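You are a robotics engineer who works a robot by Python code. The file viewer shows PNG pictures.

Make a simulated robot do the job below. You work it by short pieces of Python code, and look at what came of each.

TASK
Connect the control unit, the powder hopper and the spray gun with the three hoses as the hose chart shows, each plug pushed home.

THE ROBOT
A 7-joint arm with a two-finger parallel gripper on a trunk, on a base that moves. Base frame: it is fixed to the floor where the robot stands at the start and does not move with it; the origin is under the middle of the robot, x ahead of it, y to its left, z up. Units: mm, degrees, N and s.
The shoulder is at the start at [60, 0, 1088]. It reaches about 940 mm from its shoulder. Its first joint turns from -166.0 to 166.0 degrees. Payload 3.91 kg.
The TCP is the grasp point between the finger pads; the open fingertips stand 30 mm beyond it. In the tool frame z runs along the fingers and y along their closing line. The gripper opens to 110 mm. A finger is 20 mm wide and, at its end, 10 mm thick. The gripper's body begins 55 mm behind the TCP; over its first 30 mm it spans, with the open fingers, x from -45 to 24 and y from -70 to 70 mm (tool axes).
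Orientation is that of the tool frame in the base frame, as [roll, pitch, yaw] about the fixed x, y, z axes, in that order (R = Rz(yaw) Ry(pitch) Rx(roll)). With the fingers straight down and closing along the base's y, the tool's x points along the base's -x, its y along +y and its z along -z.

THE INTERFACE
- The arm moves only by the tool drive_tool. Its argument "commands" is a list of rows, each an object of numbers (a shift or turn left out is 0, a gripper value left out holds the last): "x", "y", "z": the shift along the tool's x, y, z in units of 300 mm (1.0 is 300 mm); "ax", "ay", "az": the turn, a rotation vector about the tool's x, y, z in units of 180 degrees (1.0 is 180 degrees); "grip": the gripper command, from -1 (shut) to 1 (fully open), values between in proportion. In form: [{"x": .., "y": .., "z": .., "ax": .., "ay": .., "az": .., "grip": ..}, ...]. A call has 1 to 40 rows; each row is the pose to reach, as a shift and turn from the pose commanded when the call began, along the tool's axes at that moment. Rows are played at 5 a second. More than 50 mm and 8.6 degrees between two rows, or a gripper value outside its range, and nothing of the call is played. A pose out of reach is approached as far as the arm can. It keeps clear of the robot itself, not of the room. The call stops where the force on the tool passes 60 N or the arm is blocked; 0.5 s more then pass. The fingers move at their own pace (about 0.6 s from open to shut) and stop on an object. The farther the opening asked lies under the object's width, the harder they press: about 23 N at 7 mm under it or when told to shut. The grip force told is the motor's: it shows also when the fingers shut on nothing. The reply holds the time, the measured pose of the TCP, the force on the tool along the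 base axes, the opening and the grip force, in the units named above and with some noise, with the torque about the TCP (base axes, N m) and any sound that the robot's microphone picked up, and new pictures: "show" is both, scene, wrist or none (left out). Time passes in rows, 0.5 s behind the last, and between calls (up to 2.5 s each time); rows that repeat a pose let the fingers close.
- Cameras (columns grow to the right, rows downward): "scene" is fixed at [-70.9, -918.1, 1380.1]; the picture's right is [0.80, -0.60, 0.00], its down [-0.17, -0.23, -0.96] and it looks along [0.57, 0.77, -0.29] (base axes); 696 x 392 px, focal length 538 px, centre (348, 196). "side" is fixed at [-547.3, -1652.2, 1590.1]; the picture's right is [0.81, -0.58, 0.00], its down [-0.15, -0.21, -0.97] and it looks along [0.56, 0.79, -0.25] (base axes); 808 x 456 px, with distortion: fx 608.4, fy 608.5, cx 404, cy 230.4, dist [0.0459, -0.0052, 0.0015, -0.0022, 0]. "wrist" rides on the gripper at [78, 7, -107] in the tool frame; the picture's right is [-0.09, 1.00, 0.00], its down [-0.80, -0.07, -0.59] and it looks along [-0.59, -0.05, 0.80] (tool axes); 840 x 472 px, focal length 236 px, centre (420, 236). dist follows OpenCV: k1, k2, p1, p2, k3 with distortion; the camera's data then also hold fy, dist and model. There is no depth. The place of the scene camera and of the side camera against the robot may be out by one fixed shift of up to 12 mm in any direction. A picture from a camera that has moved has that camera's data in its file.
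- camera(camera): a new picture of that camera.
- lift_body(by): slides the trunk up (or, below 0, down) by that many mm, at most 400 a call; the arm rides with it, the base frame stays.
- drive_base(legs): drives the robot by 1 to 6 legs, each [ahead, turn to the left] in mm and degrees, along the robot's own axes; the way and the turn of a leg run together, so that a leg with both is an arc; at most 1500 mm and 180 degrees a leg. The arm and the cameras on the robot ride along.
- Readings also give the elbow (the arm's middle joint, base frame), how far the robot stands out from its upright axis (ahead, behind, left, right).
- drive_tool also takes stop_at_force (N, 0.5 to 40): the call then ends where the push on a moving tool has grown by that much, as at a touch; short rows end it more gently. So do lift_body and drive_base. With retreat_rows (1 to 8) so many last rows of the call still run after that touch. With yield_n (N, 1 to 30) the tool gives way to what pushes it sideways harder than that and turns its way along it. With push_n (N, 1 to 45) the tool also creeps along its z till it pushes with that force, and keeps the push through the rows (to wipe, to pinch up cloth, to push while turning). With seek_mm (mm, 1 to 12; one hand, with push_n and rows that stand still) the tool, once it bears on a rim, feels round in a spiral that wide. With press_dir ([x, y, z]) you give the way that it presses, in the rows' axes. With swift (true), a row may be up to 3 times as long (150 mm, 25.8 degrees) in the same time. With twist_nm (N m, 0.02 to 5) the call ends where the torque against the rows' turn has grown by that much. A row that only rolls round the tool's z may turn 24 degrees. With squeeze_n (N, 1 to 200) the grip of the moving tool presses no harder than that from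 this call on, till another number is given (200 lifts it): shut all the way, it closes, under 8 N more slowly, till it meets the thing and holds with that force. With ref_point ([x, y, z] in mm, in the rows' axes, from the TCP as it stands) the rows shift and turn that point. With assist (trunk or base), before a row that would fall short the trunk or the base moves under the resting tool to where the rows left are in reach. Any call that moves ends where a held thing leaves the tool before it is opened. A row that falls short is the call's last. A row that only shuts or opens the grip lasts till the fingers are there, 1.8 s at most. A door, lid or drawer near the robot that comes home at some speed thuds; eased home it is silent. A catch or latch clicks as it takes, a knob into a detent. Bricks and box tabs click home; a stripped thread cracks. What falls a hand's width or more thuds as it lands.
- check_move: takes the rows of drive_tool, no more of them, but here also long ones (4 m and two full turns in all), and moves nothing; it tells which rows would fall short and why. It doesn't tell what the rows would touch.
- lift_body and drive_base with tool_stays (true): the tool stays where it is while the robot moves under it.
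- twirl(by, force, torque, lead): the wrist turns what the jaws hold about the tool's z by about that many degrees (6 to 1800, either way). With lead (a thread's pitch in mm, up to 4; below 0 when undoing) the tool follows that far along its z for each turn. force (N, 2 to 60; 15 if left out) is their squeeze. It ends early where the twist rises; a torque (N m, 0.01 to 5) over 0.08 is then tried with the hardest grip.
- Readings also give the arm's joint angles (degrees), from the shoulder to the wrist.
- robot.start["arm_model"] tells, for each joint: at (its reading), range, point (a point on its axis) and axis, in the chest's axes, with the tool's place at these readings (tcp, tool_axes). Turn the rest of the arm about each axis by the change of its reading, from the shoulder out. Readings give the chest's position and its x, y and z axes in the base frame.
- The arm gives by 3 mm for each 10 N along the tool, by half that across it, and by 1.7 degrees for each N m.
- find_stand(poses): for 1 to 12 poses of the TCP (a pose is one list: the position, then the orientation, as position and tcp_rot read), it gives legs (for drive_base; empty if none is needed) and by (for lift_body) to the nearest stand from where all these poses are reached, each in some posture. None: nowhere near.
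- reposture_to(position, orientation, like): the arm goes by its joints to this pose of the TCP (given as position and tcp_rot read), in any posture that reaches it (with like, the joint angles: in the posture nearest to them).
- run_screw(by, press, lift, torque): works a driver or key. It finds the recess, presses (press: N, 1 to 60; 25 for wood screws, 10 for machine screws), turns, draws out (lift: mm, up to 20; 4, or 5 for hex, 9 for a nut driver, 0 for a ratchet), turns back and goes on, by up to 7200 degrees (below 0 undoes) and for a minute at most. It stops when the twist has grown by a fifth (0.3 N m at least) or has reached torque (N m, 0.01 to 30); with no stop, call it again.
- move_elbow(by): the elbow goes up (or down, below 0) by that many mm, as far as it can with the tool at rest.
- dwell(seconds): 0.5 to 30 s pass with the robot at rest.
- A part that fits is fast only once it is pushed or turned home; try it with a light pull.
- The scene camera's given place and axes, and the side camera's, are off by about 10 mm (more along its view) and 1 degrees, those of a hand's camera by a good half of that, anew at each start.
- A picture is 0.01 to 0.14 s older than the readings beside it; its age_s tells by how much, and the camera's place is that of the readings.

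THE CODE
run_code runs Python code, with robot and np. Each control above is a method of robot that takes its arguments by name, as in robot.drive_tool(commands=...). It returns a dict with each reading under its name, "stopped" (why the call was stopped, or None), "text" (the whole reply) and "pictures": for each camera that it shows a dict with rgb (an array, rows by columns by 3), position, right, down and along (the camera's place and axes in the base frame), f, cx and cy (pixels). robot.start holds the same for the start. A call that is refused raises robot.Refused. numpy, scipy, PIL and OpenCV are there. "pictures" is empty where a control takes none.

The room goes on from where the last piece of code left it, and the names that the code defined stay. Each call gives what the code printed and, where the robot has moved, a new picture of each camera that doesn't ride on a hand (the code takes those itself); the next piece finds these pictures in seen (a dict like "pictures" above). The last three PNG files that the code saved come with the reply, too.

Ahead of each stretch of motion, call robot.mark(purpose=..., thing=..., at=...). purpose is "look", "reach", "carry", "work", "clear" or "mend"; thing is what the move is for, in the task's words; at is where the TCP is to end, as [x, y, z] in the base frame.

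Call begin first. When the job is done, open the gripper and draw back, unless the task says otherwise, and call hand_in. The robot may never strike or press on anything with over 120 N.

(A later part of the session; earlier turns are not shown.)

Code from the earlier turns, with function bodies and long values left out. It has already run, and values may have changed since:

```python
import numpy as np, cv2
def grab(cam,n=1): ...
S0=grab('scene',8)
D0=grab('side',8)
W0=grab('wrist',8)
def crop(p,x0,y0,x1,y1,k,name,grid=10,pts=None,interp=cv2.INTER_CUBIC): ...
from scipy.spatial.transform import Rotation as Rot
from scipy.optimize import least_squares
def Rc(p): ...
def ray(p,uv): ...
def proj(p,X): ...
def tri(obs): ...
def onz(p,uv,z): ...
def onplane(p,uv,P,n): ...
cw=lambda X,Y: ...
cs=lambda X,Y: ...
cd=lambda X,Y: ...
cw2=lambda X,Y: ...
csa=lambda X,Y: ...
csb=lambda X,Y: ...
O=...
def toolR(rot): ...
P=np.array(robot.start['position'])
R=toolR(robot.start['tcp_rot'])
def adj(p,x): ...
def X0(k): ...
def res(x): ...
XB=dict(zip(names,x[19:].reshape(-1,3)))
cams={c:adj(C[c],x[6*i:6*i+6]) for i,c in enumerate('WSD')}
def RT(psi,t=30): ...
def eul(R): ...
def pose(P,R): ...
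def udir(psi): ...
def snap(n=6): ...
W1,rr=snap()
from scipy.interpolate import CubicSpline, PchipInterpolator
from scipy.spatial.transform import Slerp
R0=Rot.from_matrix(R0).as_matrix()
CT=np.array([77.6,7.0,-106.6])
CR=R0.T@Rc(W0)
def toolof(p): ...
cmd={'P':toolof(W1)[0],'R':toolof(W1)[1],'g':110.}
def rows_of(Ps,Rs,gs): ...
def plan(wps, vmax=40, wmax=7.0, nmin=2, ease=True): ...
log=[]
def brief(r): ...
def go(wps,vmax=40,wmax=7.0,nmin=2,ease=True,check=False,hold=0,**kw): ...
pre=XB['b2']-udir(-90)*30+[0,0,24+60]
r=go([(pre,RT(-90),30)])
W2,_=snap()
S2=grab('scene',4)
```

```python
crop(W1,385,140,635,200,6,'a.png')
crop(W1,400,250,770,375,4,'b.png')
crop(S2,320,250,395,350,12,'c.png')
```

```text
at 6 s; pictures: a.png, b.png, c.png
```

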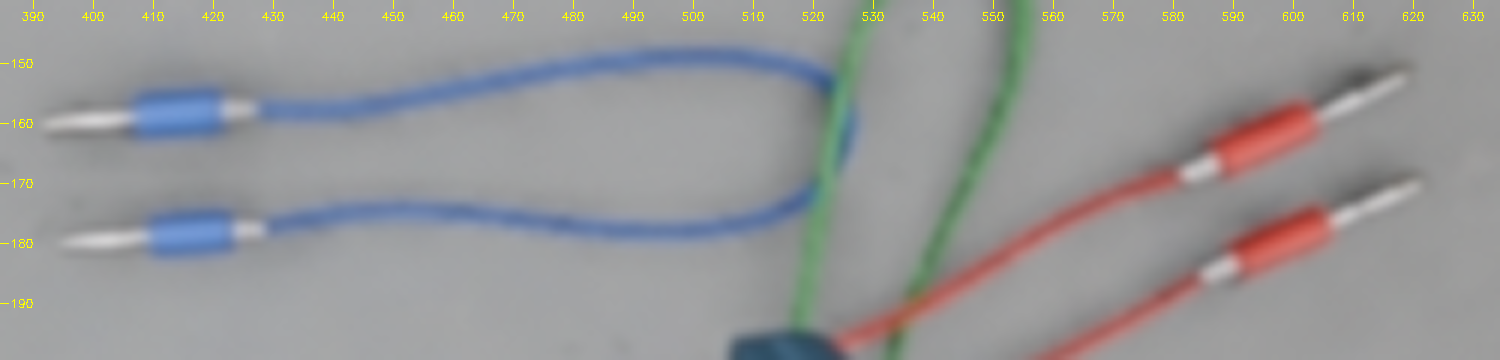

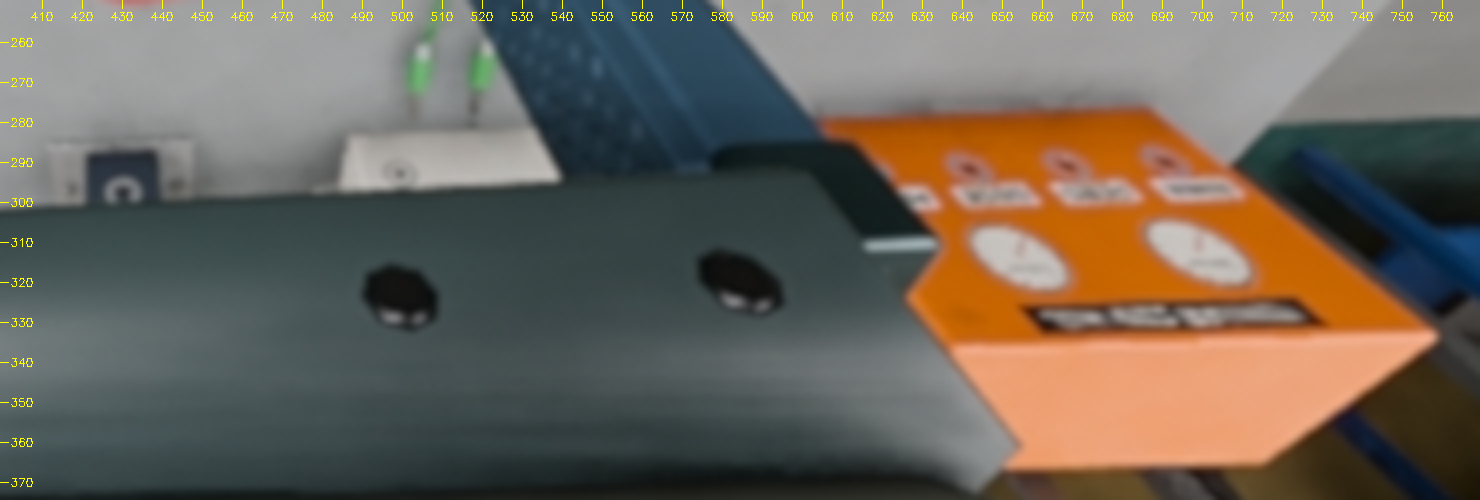

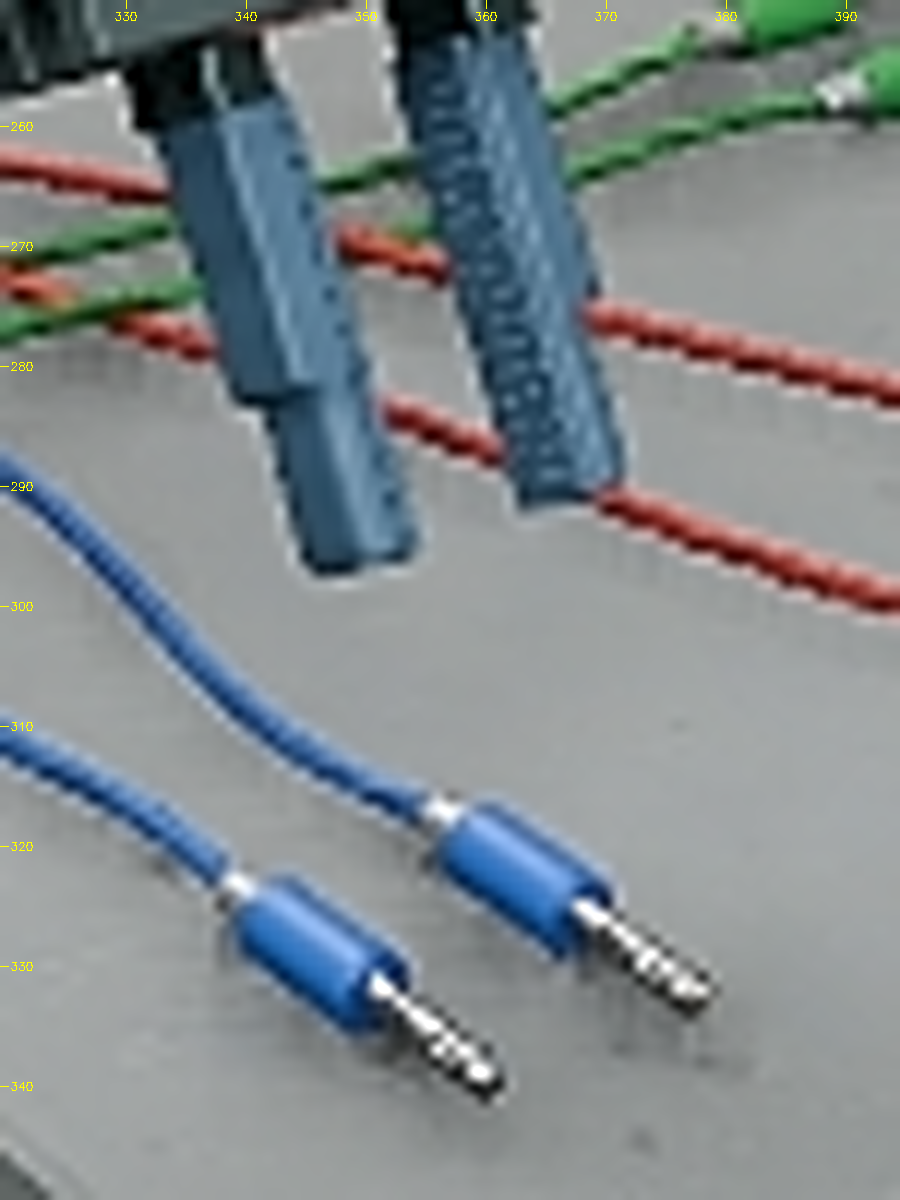

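```python
V={'W':W0,'W1':W1,'W2':W2}
c1a=lambda X,Y:(385+X/6,140+Y/6); c1b=lambda X,Y:(400+X/4,250+Y/4); c2b=lambda X,Y:(330+X/6,120+Y/6); s2c=lambda X,Y:(320+X/12,250+Y/12)
for k,uv in dict(b1tip=c1a(43,124),b1=c1a(178,114),b2tip=c1a(60,243),b2=c1a(191,233),r1tip=c1a(1410,74),r1=c1a(1264,140),r2tip=c1a(1423,184),r2=c1a(1281,242),
   g2=c1b(420,76),g1=c1b(482,71),c1=c1b(1165,161),c2=c1b(1067,164),c3=c1b(969,168),cTL=c1b(1441,334),cBL=c1b(1149,107),cTLb=c1b(1268,464),hvent=c1b(399,174),inlet=c1b(123,194),hBR=c1b(350,136),gBL=c1b(157,151),gBR=c1b(87,153)).items(): O[k]['W1']=uv
for k,uv in dict(b2=c2b(518,274),b2tip=c2b(541,459),b1=c2b(220,294),b1tip=c2b(294,478)).items(): O[k]['W2']=uv
O['tabFR']=dict(W=(303.3,178),W1=(285.7,130.7))
# finger corner observations: (view, tool pose view, sx, y, uv)
FO=[('W','W',1,-55,(326,210)),('W','W',-1,-55,(334.5,234)),('W','W',1,55,(507.5,195.5)),('W','W',-1,55,(504,222)),
    ('W2','W2',1,-15,c2b(352,508)),('W2','W2',-1,-15,c2b(378,660)),('W2','W2',1,15,c2b(667,486)),
    ('S','W2',1,15,s2c(518,510)),('S','W2',-1,-15,s2c(418,552)),
    ('S','W',1,55,(170+412/6,991/6)),('S','W',-1,55,(170+487/6,984/6))]
onT=['b1tip','b1','b2tip','b2','r1tip','r1','r2tip','r2','g1f','g2f','g1','g2']
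XB['tabFR']=np.array([378,-451,844.])
extra=[]
def BA(verbose=True):
    global XB,cams,EW,ZT,FT
    names=list(O); vn=list(V); nv=len(vn)
    def unpack(x):
        cams={'S':adj(S0,x[6:12]),'D':adj(D0,x[12:18])}
        for i,v in enumerate(vn): cams[v]=adj(V[v],x[:6]+x[22+6*i:28+6*i])
        return cams,dict(zip(names,x[22+6*nv:].reshape(-1,3)))
    def res(x,show=False):
        cams,X=unpack(x); zt=x[18]; r=[]
        for k in names:
            for c,uv in O[k].items():
                e=proj(cams[c],X[k])-uv; r+=list(e/0.5)
                if show and np.abs(e).max()>0.9: print('  res',k,c,e)
        r+=list(x[:6]/[4,4,7,.6,.6,.6])+list(x[6:12]/[10,10,15,1,1,1])+list(x[12:18]/[10,10,15,1,1,1])
        r+=list((x[22:22+6*nv].reshape(-1,6)/[.4,.4,.4,.08,.08,.08]).ravel())
        r+=[(x[19]-30)/3,(x[20]-10)/0.7,(x[21]-8.5)/0.7]
        for k in onT: r.append((X[k][2]-zt-x[21])/1.0)
        for k in ['cBL','cBR','hBL','hBR','tabFR']: r.append((X[k][2]-zt)/0.7)
        for k in ['gBL','gBR']: r.append((X[k][2]-zt-4)/1.5)
        for a,b in [('cTL','cBL'),('cTR','cBR'),('hTL','hBL'),('hTR','hBR'),('tTR','tBR')]: r+=list((X[a]-X[b])[:2]/1.0)
        for a,b in [('c1','c2'),('c2','c3'),('c3','c4'),('hfeed','hout'),('hfluid','hvent'),('cTL','cTR'),('cTL','cTLb'),('hTL','hTR')]: r.append((X[a]-X[b])[2]/0.3)
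        def dist(k,a,b):
            d=(X[b]-X[a])[:2]; d=d/np.linalg.norm(d); e=(X[k]-X[a])[:2]; return d[0]*e[1]-d[1]*e[0]
        for k in ['c1','c2','c3','c4']: r.append(dist(k,'cBL','cBR')/1)
        for k in ['hfluid','hvent']: r.append(dist(k,'hBL','hBR')/1)
        r.append(dist('inlet','gBL','gBR')/1)
        r.append((dist('hfeed','hBL','hBR')-dist('tBR','hBL','hBR'))/1); r.append((dist('hout','hBL','hBR')-dist('tBR','hBL','hBR'))/1)
        r+=list(((X['hfeed']+X['hout'])/2-(X['hfluid']+X['hvent'])/2)[1:2]/4)
        for c,v,sx,y,uv in FO:
            Pp,Rr=TP[v]; e=proj(cams[c],Pp+Rr@[sx*x[20],y,x[19]])-uv; r+=list(e/0.8)
            if show and np.abs(e).max()>0.9: print('  fing',c,v,sx,y,e)
        for f in extra: r+=list(np.atleast_1d(f(X,x)))
        return np.array(r)
    TP={v:toolof(V[v]) for v in vn}
    x0=np.r_[BA.x[:22] if hasattr(BA,'x') else np.r_[np.zeros(18),845,30,10,8.5],np.zeros(6*nv),np.array([XB[k] for k in names]).ravel()]
    sol=least_squares(res,x0,loss='soft_l1'); x=sol.x; BA.x=x
    cams,XB=unpack(x); EW=x[:6].copy(); ZT=x[18]; FT=x[19:21]
    sd=np.sqrt(np.diag(np.linalg.pinv(sol.jac.T@sol.jac)))
    if verbose:
        res(x,True); print('cost',sol.cost); print(np.round(x[:18].reshape(3,6),2).tolist(),'zt,tip,hw,r',x[18:22],sd[18:22],'sdW',sd[:6])
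        for k,s in zip(names,sd[22+6*nv:].reshape(-1,3)): print(k,XB[k],s)
BA()
```

```text
fing W2 W2 1 -15 [1.7 0. ]
  fing W2 W2 -1 -15 [1.8 0. ]
  fing W2 W2 1 15 [-1.2  0. ]
  fing S W -1 55 [-1.3 -0. ]
cost 36.19995618418588
[[1.35, -1.59, 4.44, 0.47, 0.29, -0.21], [-3.73, -1.15, -7.46, 0.01, -0.16, -0.73], [-1.81, 2.12, 10.22, 0.76, -0.25, 0.12]] zt,tip,hw,r [855.3  24.6   9.3   7.1] [2.7 2.8 0.2 1.2] sdW [0.8 1.8 2.3 0.1 0.2 0.2]
b1tip [ 446.2 -263.9  862.1] [0.7 1.4 2.3]
b1 [ 446.6 -219.7  862. ] [0.7 1.3 2.3]
b2tip [ 486.1 -263.6  862.3] [0.7 1.4 2.3]
b2 [ 486.2 -219.9  862.4] [0.6 1.4 2.4]
r1tip [466.6 161.8 862.2] [1.7 2.7 2.7]
r1 [483.6 123.5 862.7] [1.7 2.5 2.6]
r2tip [503.2 180.4 862.2] [1.9 2.9 2.7]
r2 [519.7 141.2 862.7] [1.8 2.7 2.6]
g1f [728.5  26.  862.2] [2.4 2.9 2.6]
g2f [729.7 -13.7 862.4] [2.3 2.8 2.6]
g1 [750.1  25.8 862.3] [2.3 2.8 2.6]
g2 [750.7 -13.9 862.2] [2.3 2.7 2.6]
c1 [828.8 454.5 902.7] [4.4 6.1 2.9]
c2 [826.6 393.6 902.7] [4.1 5.5 2.9]
c3 [824.7 332.8 902.8] [3.9 5.  3. ]
c4 [823.1 273.7 902.8] [3.8 5.3 3. ]
cTL [ 830.   488.8 1022.4] [4.7 6.4 3.2]
cBL [830.2 488.2 855.2] [4.6 6.4 2.8]
cTLb [ 976.5  492.9 1022.4] [6.3 7.4 3.2]
cTR [ 821.3  234.8 1022.4] [3.7 4.7 3.2]
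cBR [821.5 234.6 855.4] [3.7 4.7 2.8]
hfeed [ 816.6   55.4 1038.6] [5.  5.7 3.3]
hout [ 815.5    7.2 1038.6] [4.8 5.3 3.3]
hfluid [815.7  86.4 890.9] [3.3 4.3 2.9]
hvent [812.7 -26.6 890.9] [2.5 3.1 2.9]
inlet [ 807.2 -210.7  897.6] [2.1 2.6 2.7]
hBL [816.2 110.6 855.3] [3.4 4.3 2.8]
hBR [812.6 -52.5 855.5] [2.4 2.8 2.8]
hTL [816.2 110.7 923.8] [3.5 4.3 2.9]
hTR [812.6 -52.5 923.7] [2.5 2.9 2.9]
tBR [ 815.   -18.4 1021. ] [4.8 5.3 3.5]
tTR [ 815.1  -18.4 1071.1] [4.8 5.3 3.4]
gBL [ 808.4 -186.7  860. ] [2.3 2.5 2.9]
gBR [ 806.8 -235.2  861.3] [2.3 2.5 2.7]
tabFR [ 378.6 -445.9  855.3] [1.3 2.1 2.8]
at 6 s; pictures: none, as the robot has not moved
```

```python
def play(Ps,Rs,gs=None,**kw):
    if gs is None: gs=[None]*len(Ps)
    r=robot.drive_tool(commands=rows_of(Ps,Rs,gs),**kw); log.append(r); brief(r)
    if r['stopped'] is None and not any(k in kw for k in ('push_n','yield_n')): cmd['P'],cmd['R']=np.array(Ps[-1],float),Rs[-1]
    else: cmd['P'],cmd['R']=np.array(r['position'],float),toolR(r['tcp_rot'])
    if gs[-1] is not None: cmd['g']=float(gs[-1])
    return r
off=cmd['P']-toolof(W2)[0]
G=np.array([486.2,-204.9,0])+off*[1,1,0]
Rg=RT(-90.1+0.15)
Ps,Rs,_=plan([(G+[0,3,912],Rg,None),(G+[0,0,892],Rg,None)],vmax=5,ease=False)
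Ps=list(Ps)+[G+[0,0,z] for z in np.arange(890.7,876,-1.3)]; Rs=list(Rs)+[Rg]*(len(Ps)-len(Rs))
r=play(Ps,Rs,stop_at_force=3)
W3,_=snap(); print(toolof(W3)[0],eul(toolof(W3)[1]))
crop(W3,330,120,530,310,6,'b.png')
S3=grab('scene',4); crop(S3,320,280,395,350,12,'c.png')
```

```text
{'stopped': "stopped in row 20: the force on the tool changed by as much as was asked; the commanded pose now lies on the row's line, as far along as the tool got", 'time_s': 10.2, 'position': [484.5, -204.9, 880.7], 'tcp_rot': [-180.0, 30.2, 90.1], 'ft_force': [0.2, -0.1, 0.8], 'wrist_torque': [0.0, -0.01, 0.03], 'opening': 30.1, 'gripper_force': 0.1, 'joint angles': [-20.9, 41.2, -43.3, 134.8, -23.2, 6.0, 100.1], 'trunk travel left (down, up)': [-533.0, 77.0]}
["joints allow a turn about the tool's z of: [170.0, -320.0]", "stopped in row 20: the force on the tool changed by as much as was asked; the commanded pose now lies on the row's line, as far along as the tool got"]
[ 485.6 -206.9  880.9] [180.   30.1  89.9]
at 10 s; pictures: scene, side, b.png, c.png
```

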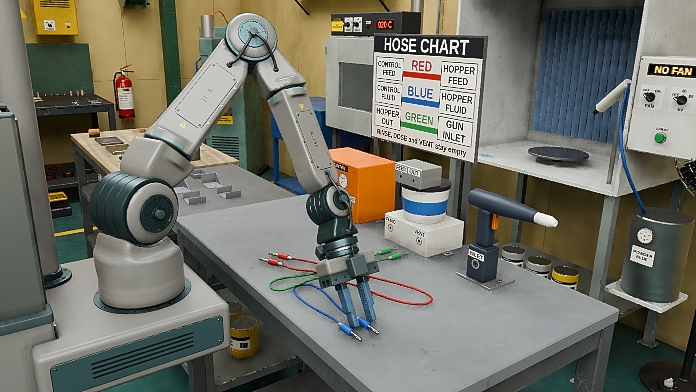

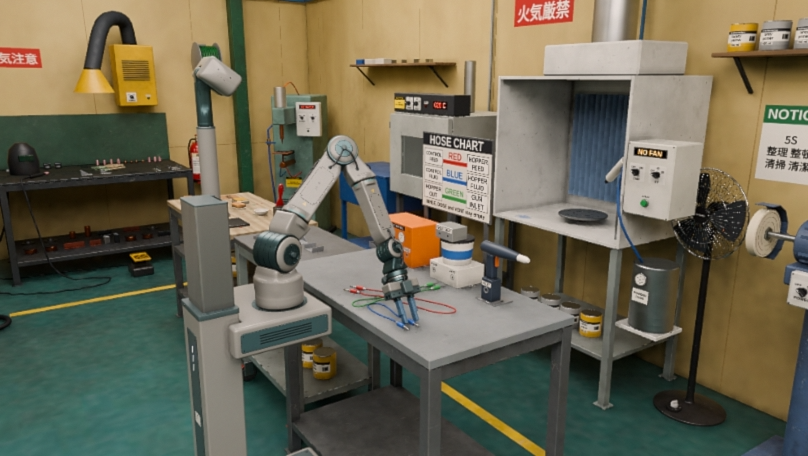

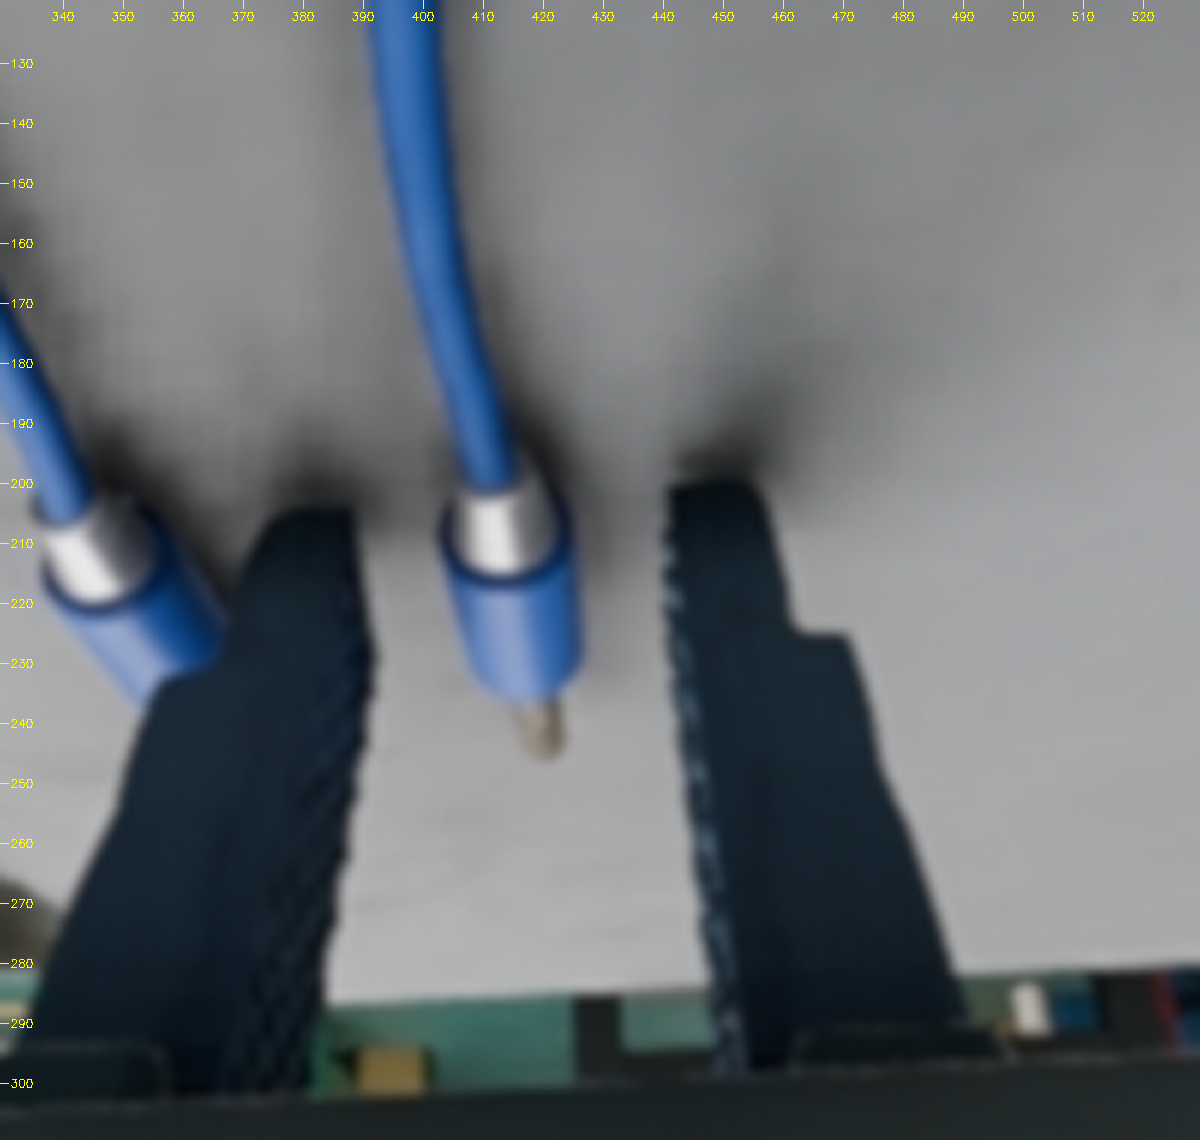

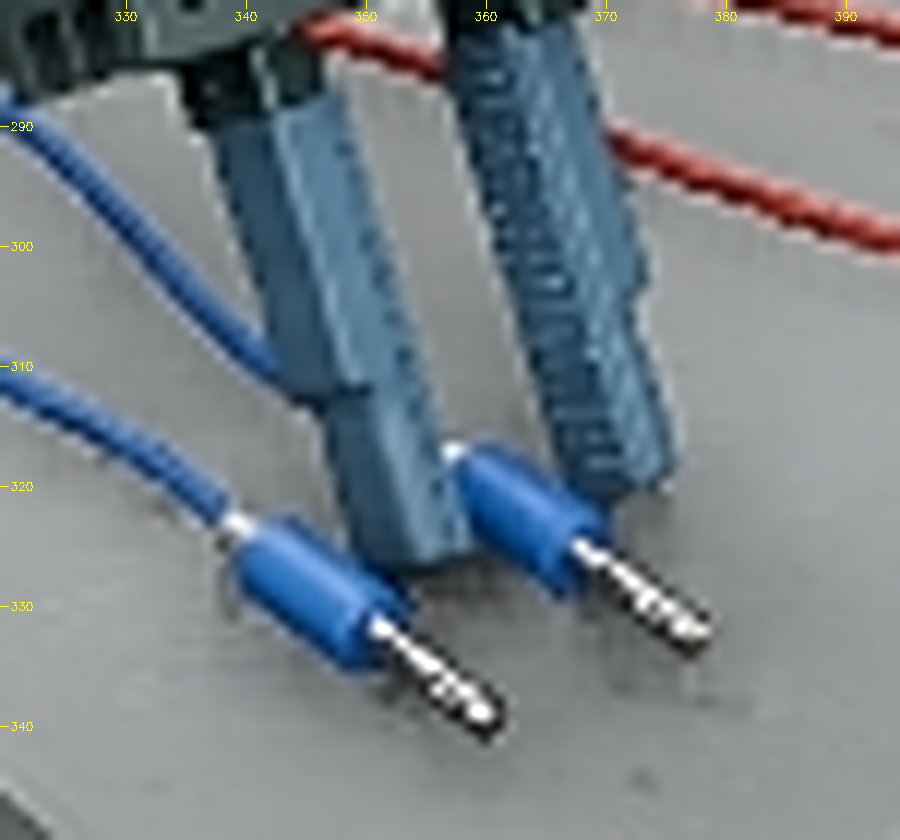

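```python
V['W3']=W3
O['b2']['W3']=c2b(517,596); O['b2tip']['W3']=c2b(544,750)
O['b2rear']=dict(W2=c2b(509,205),W3=c2b(506,540),W1=c1a(233,231),W=cw(249,343)); XB['b2rear']=XB['b2']+[0,15,0]; onT.append('b2rear')
s3c=lambda X,Y:(320+X/12,280+Y/12)
FO[:]=[(c,v,sx,y+(np.sign(y)*0.8),uv) for c,v,sx,y,uv in FO]
FO+=[('S','W3',1,15.8,s3c(572,510)),('S','W3',-1,-15.8,s3c(472,550))]
zc=toolof(W3)[0][2]
extra.append(lambda X,x:(x[18]+x[19]*np.cos(np.radians(30))+10*0.5-zc)/0.4)
BA()
Pt,Rt=toolof(W3)
for k in ['b2rear','b2','b2tip']: print(k,XB[k]-Pt,Rt.T@(XB[k]-Pt))
```

```text
fing W W 1 -55.8 [-0.4 -0.9]
  fing W2 W2 -1 -15.8 [1.1 0.1]
  fing S W -1 55.8 [-1.   0.1]
cost 34.73988616904309
[[1.85, -1.83, 3.18, 0.51, 0.19, -0.27], [-3.6, -0.89, -10.02, -0.03, -0.18, -0.74], [-1.5, 1.7, 5.51, 0.72, -0.26, 0.11]] zt,tip,hw,r [853.8  25.5   9.5   7.4] [2.2 2.6 0.2 0.7] sdW [0.7 1.6 2.1 0.1 0.2 0.2]
b1tip [ 445.6 -264.6  860.8] [0.6 1.3 2.2]
b1 [ 446.  -220.2  860.6] [0.6 1.3 2.2]
b2tip [ 485.7 -264.3  861. ] [0.5 1.3 2.2]
b2 [ 485.9 -220.3  861. ] [0.4 1.3 2.2]
r1tip [466.  162.3 860.9] [1.7 2.6 2.5]
r1 [483.  123.9 861.4] [1.6 2.4 2.5]
r2tip [502.7 180.9 860.9] [1.9 2.7 2.5]
r2 [519.2 141.6 861.3] [1.7 2.5 2.5]
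g1f [728.4  26.  860.9] [2.2 2.8 2.4]
g2f [729.6 -13.8 861.1] [2.1 2.7 2.4]
g1 [750.1  25.8 861.1] [2.2 2.7 2.4]
g2 [750.8 -13.9 860.9] [2.1 2.6 2.4]
c1 [828.3 454.5 901.4] [4.1 5.7 2.6]
c2 [826.1 393.8 901.4] [3.8 5.1 2.6]
c3 [824.4 333.  901.4] [3.5 4.7 2.6]
c4 [823.  274.  901.5] [3.5 5.  2.6]
cTL [ 829.3  488.8 1021.3] [4.3 6.  2.8]
cBL [829.6 488.2 853.8] [4.2 6.  2.3]
cTLb [ 975.5  492.4 1021.2] [5.8 6.8 2.8]
cTR [ 821.3  235.2 1021.3] [3.4 4.5 2.8]
cBR [821.6 235.  853.9] [3.3 4.5 2.4]
hfeed [ 816.8   55.5 1037.6] [4.8 5.6 3.1]
hout [ 815.8    7.3 1037.6] [4.6 5.3 3.1]
hfluid [815.9  86.6 889.5] [3.  4.1 2.6]
hvent [813.1 -26.5 889.5] [2.2 3.  2.6]
inlet [ 807.5 -211.2  896.4] [1.9 2.5 2.6]
hBL [816.3 110.9 853.8] [3.2 4.1 2.3]
hBR [813.  -52.5 854. ] [2.1 2.7 2.3]
hTL [816.4 110.9 922.5] [3.2 4.1 2.6]
hTR [813.  -52.5 922.4] [2.2 2.8 2.6]
tBR [ 815.3  -18.3 1019.9] [4.6 5.2 3.2]
tTR [ 815.4  -18.3 1070.2] [4.7 5.3 3.1]
gBL [ 808.7 -187.1  858.7] [2.2 2.5 2.6]
gBR [ 807.1 -235.7  860.1] [2.2 2.4 2.5]
tabFR [ 377.8 -447.8  853.8] [1.2 1.8 2.3]
b2rear [ 486.  -206.6  862. ] [0.4 1.4 2.2]
b2rear [  0.4   0.3 -18.8] [ 9.8  0.4 16.1]
b2 [  0.3 -13.4 -19.9] [-1.6  0.3 23.9]
b2tip [  0.2 -57.4 -19.8] [-39.7   0.2  46. ]
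at 10 s; pictures: none, as the robot has not moved
```

```python
cmd['P']=np.array([G[0],G[1],880.7]); cmd['R']=Rg
p=cmd['P']+[0,0,1.0]
r=play([p]*4,[Rg]*4,[30,0,0,0])
W4,_=snap(); print(toolof(W4)[0],eul(toolof(W4)[1]))
crop(W4,370,170,470,270,10,'b.png')
```

```text
{'stopped': None, 'time_s': 11.3, 'position': [484.7, -205.0, 881.8], 'tcp_rot': [-180.0, 30.0, 90.0], 'ft_force': [0.0, -0.5, 0.1], 'wrist_torque': [0.03, 0.01, 0.0], 'opening': 13.0, 'gripper_force': 23.3, 'joint angles': [-20.9, 41.0, -43.4, 134.8, -23.2, 6.2, 100.0], 'trunk travel left (down, up)': [-533.0, 77.0]}
['mean force: [-0.19, 0.09, 0.06]', "joints allow a turn about the tool's z of: [170.0, -320.0]"]
[ 486.  -205.5  881.5] [179.9  30.   89.9]
at 11 s; pictures: scene, side, b.png
```

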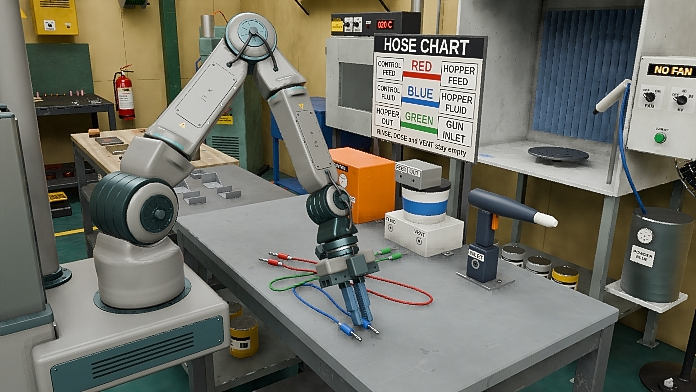

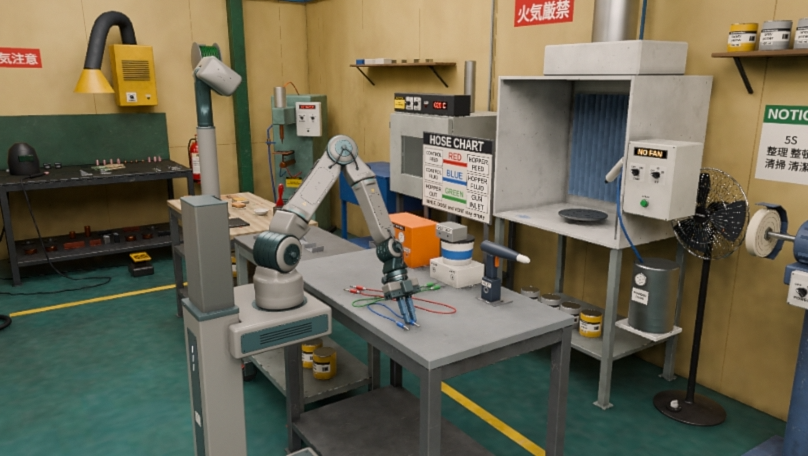

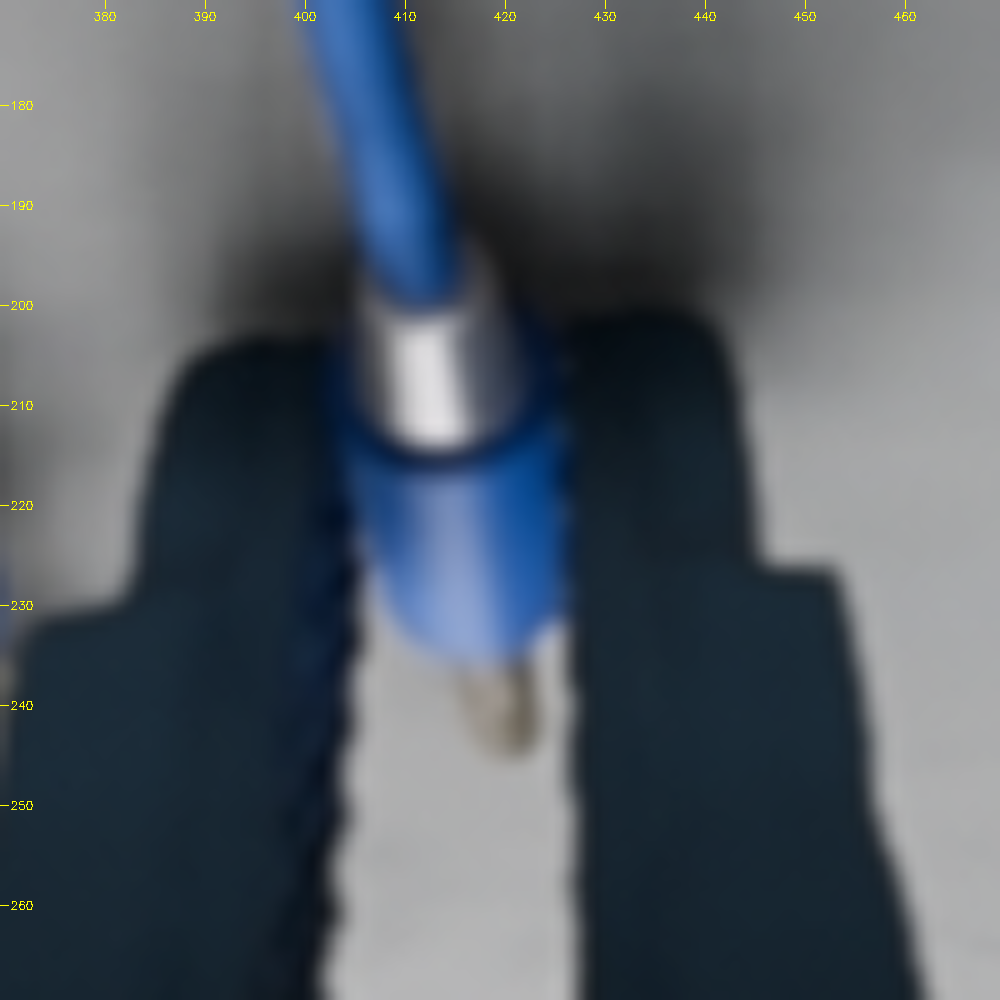

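```python
PSI=-1.7
HT=np.array([58.8,0,-20.5])   # pin tip from TCP: along plug, left, up
def tcp_for(sock,gap,psi=None,ht=None):
    psi=PSI if psi is None else psi; ht=HT if ht is None else ht
    u=udir(psi); l=udir(psi+90); return np.array(sock)-u*(gap+ht[0])-l*ht[1]-[0,0,ht[2]]
pre=tcp_for(XB['hfluid'],40)
robot.mark(purpose='carry',thing='blue hose plug to hopper FLUID',at=[float(v) for v in tcp_for(XB['hfluid'],0)])
wps=[(cmd['P']+[2,0,45],RT(-88),None),([530,-180,985],RT(-65),None),([640,20,975],RT(-20),None),(pre,RT(PSI),None)]
Ps=go(wps,vmax=32,check=True)
r=go(wps,vmax=32)
W5,_=snap(); print(toolof(W5)[0],eul(toolof(W5)[1]),cmd['P'])
S5=grab('scene',4)
crop(W5,0,0,840,472,2,'a.png',grid=40)
crop(W5,370,180,470,310,8,'b.png',pts=[proj(adj(W5,EW),XB['hfluid'])-0.5])
crop(S5,240,150,480,360,5,'c.png')
```

```text
19 every row is in reach
{'stopped': None, 'time_s': 15.6, 'position': [715.0, 87.9, 909.6], 'tcp_rot': [180.0, 29.8, 178.2], 'ft_force': [0.1, 0.3, 0.2], 'wrist_torque': [0.01, -0.02, 0.02], 'opening': 13.0, 'gripper_force': 23.5, 'joint angles': [-18.3, 37.5, -8.7, 111.7, -40.2, 2.8, 54.1], 'trunk travel left (down, up)': [-533.0, 77.0]}
["joints allow a turn about the tool's z of: [230.0, -260.0]"]
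[716.6  88.4 910.3] [179.9  29.8 178.2] [717.1  89.6 910. ]
at 16 s; pictures: scene, side, a.png, b.png, c.png
```

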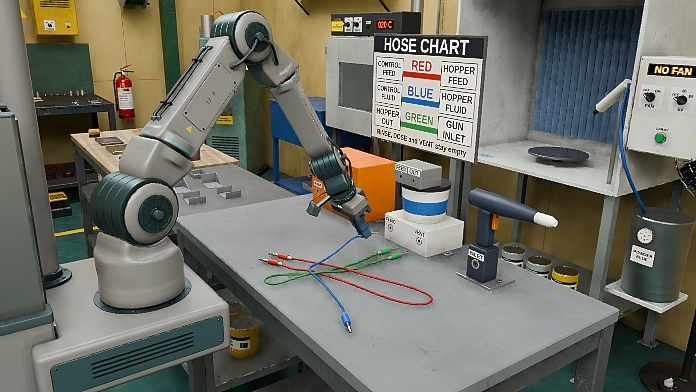

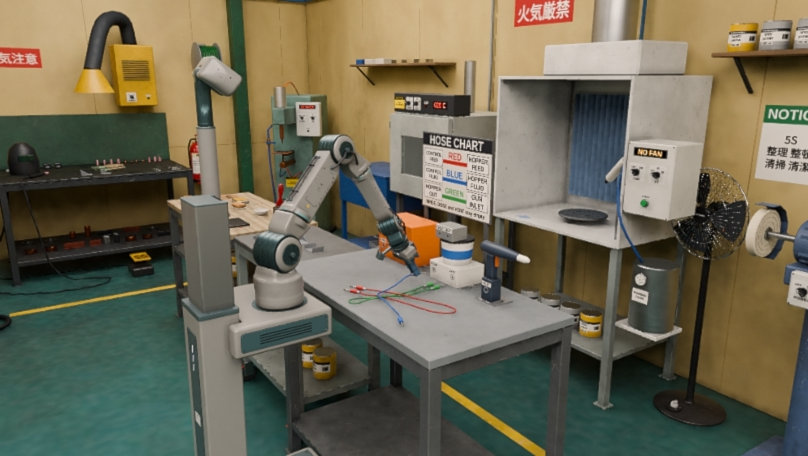

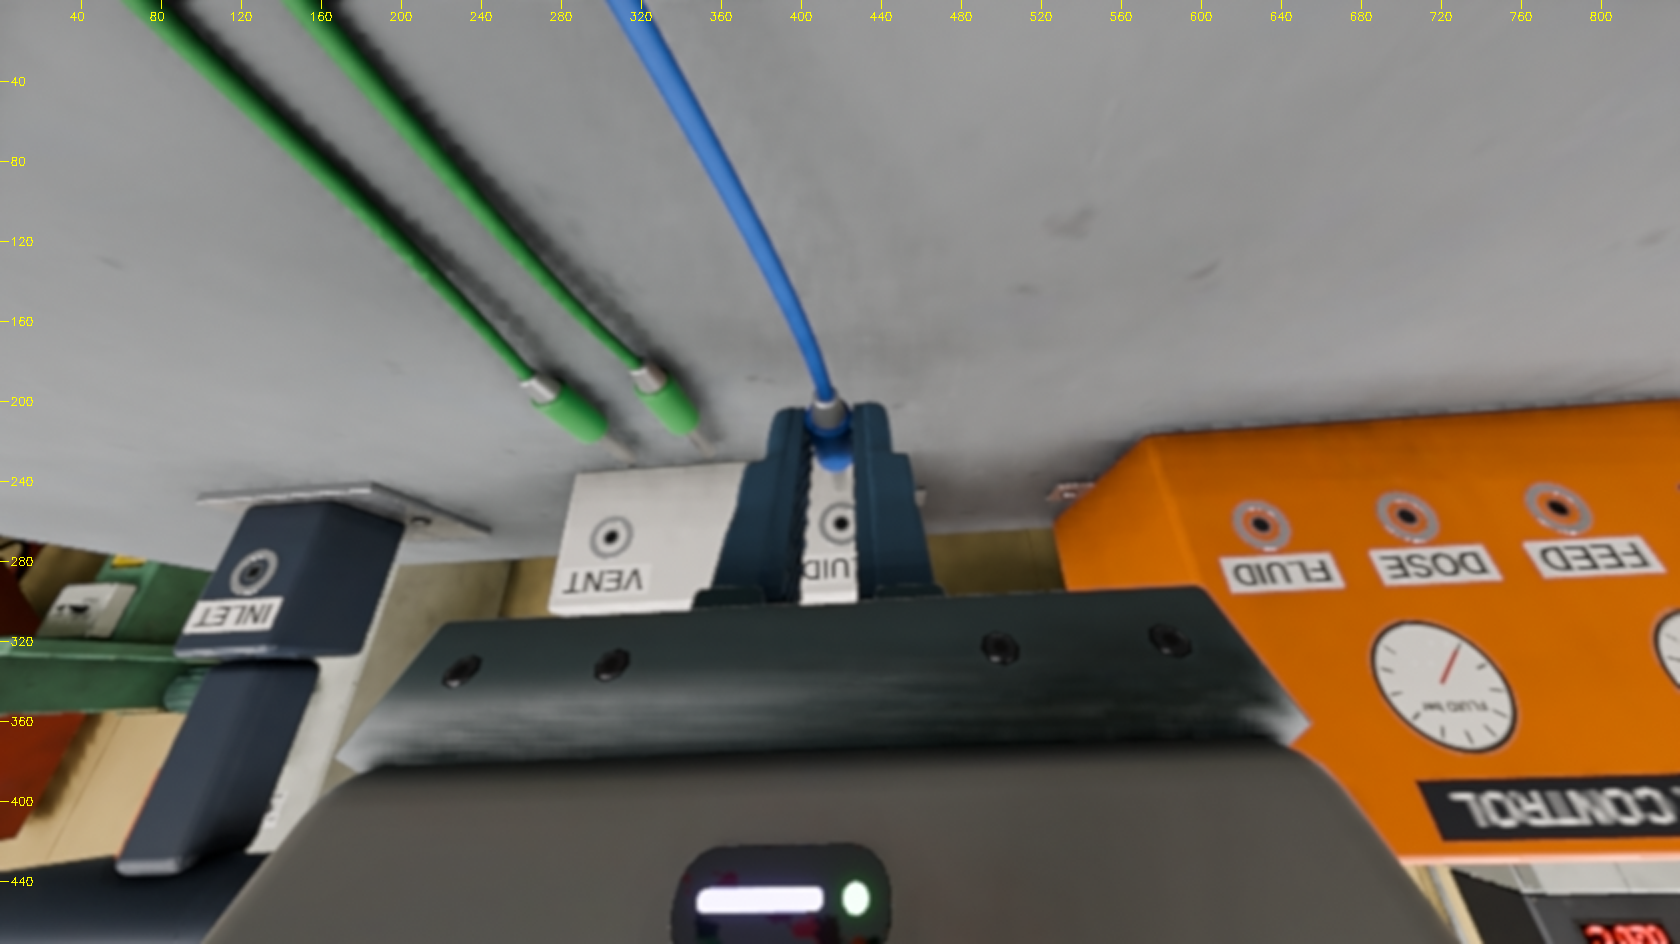

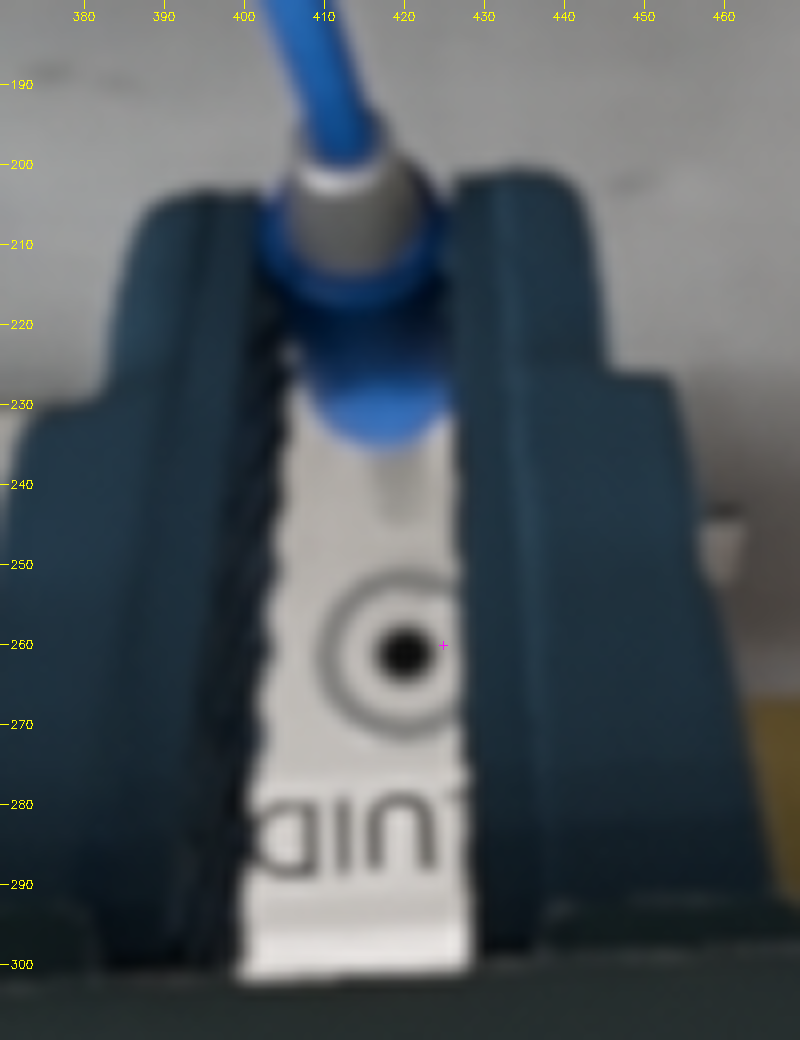

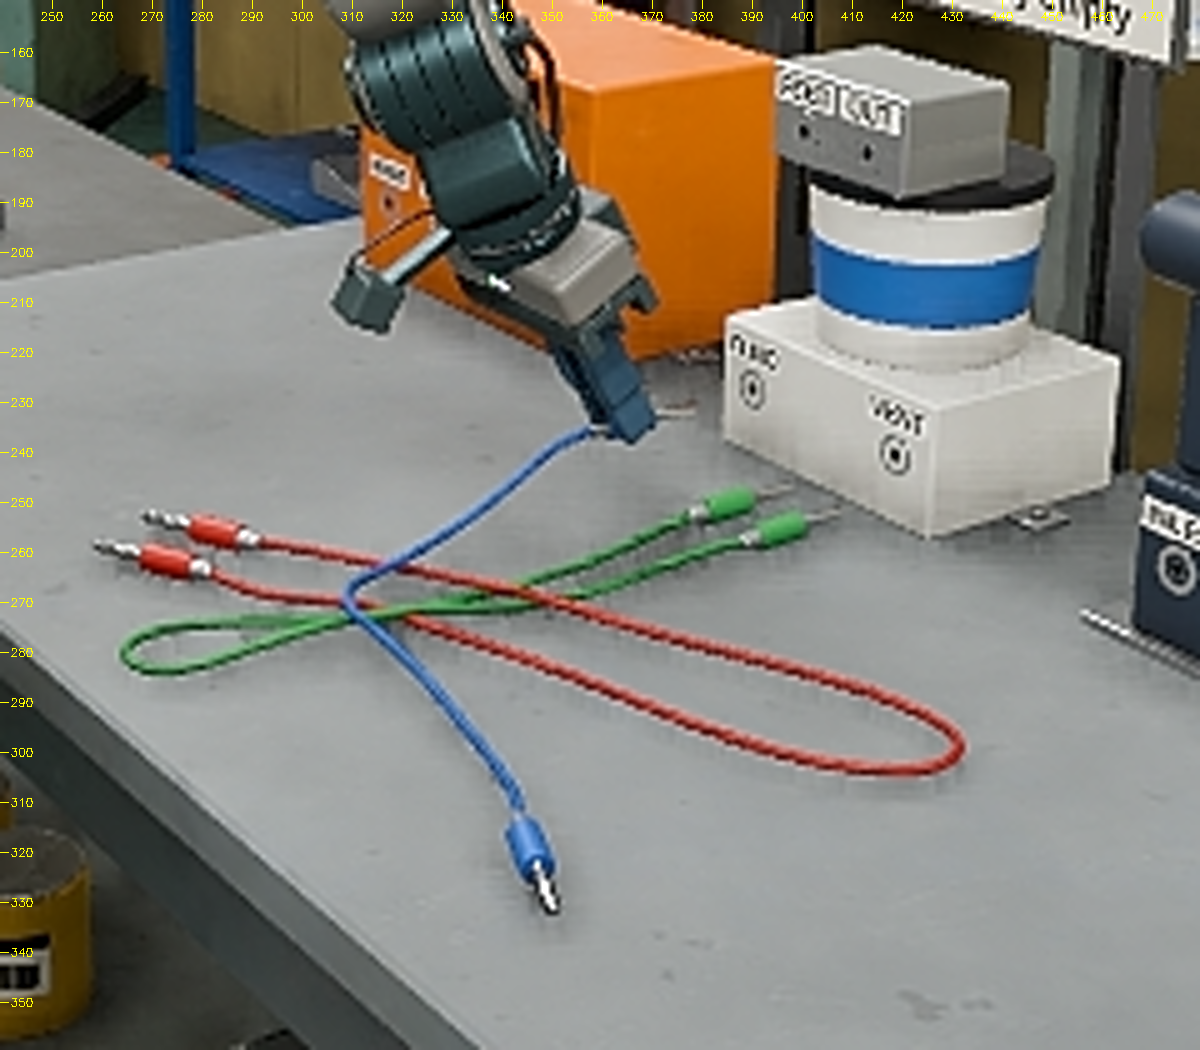

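```python
def hole(p,uv,rad=6,frac=0.5,ch=None):
    g=p['rgb'].astype(float); g=g.max(2) if ch is None else g[...,ch]
    u,v=uv
    for it in range(4):
        yy,xx=np.mgrid[int(v)-rad-2:int(v)+rad+3,int(u)-rad-2:int(u)+rad+3]
        rr=np.hypot(xx+0.5-u,yy+0.5-v); a=g[yy,xx]; m=rr<=rad
        lo=a[m].min(); hi=np.median(a[(rr>rad-1.2)&m]); w=np.clip((lo+(hi-lo)*0.8-a)/((hi-lo)*0.6),0,1)*m
        u,v=(w*(xx+0.5)).sum()/w.sum(),(w*(yy+0.5)).sum()/w.sum()
    return np.array([u,v])
V['W5']=W5
for k,uv,rad in [('hfluid',(420.6,261.6),6),('hvent',(305.3,268.6),6),('inlet',(126.5,285.7),5),('c4',(630.7,262),6),('c3',(703.6,258),7),('c2',(779,254),7)]:
    h=hole(W5,uv,rad) if k!='inlet' else np.array(uv); print(k,h,uv); O[k]['W5']=h
for k in ['hfluid','hvent','hfeed','hout','c1','c2','c3','c4']:
    h=hole(S0,O[k]['S'],2); print(k,np.round(h,2),np.round(O[k]['S'],2))
crop(W5,70,170,370,335,5,'a.png')
crop(W5,520,190,840,310,5,'b.png')
crop(S5,345,215,400,250,20,'c.png')
```

```text
hfluid [420.7 261.8] (420.6, 261.6)
hvent [305.6 268.6] (305.3, 268.6)
inlet [126.5 285.7] (126.5, 285.7)
c4 [630.5 262.4] (630.7, 262)
c3 [703.6 258.3] (703.6, 258)
c2 [779.2 254. ] (779, 254)
hfluid [390.5 227.8] [390.5 227.9]
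hvent [419.  241.1] [419.  240.9]
hfeed [400.9 176.4] [400.8 176.2]
hout [413.5 180.6] [413.5 180.6]
c1 [317.7 190.6] [317.8 190.6]
c2 [328.1 195.3] [328.1 195.3]
c3 [339.  200.2] [339.  200.2]
c4 [350.5 205.4] [350.5 205.2]
at 16 s; pictures: a.png, b.png, c.png
```

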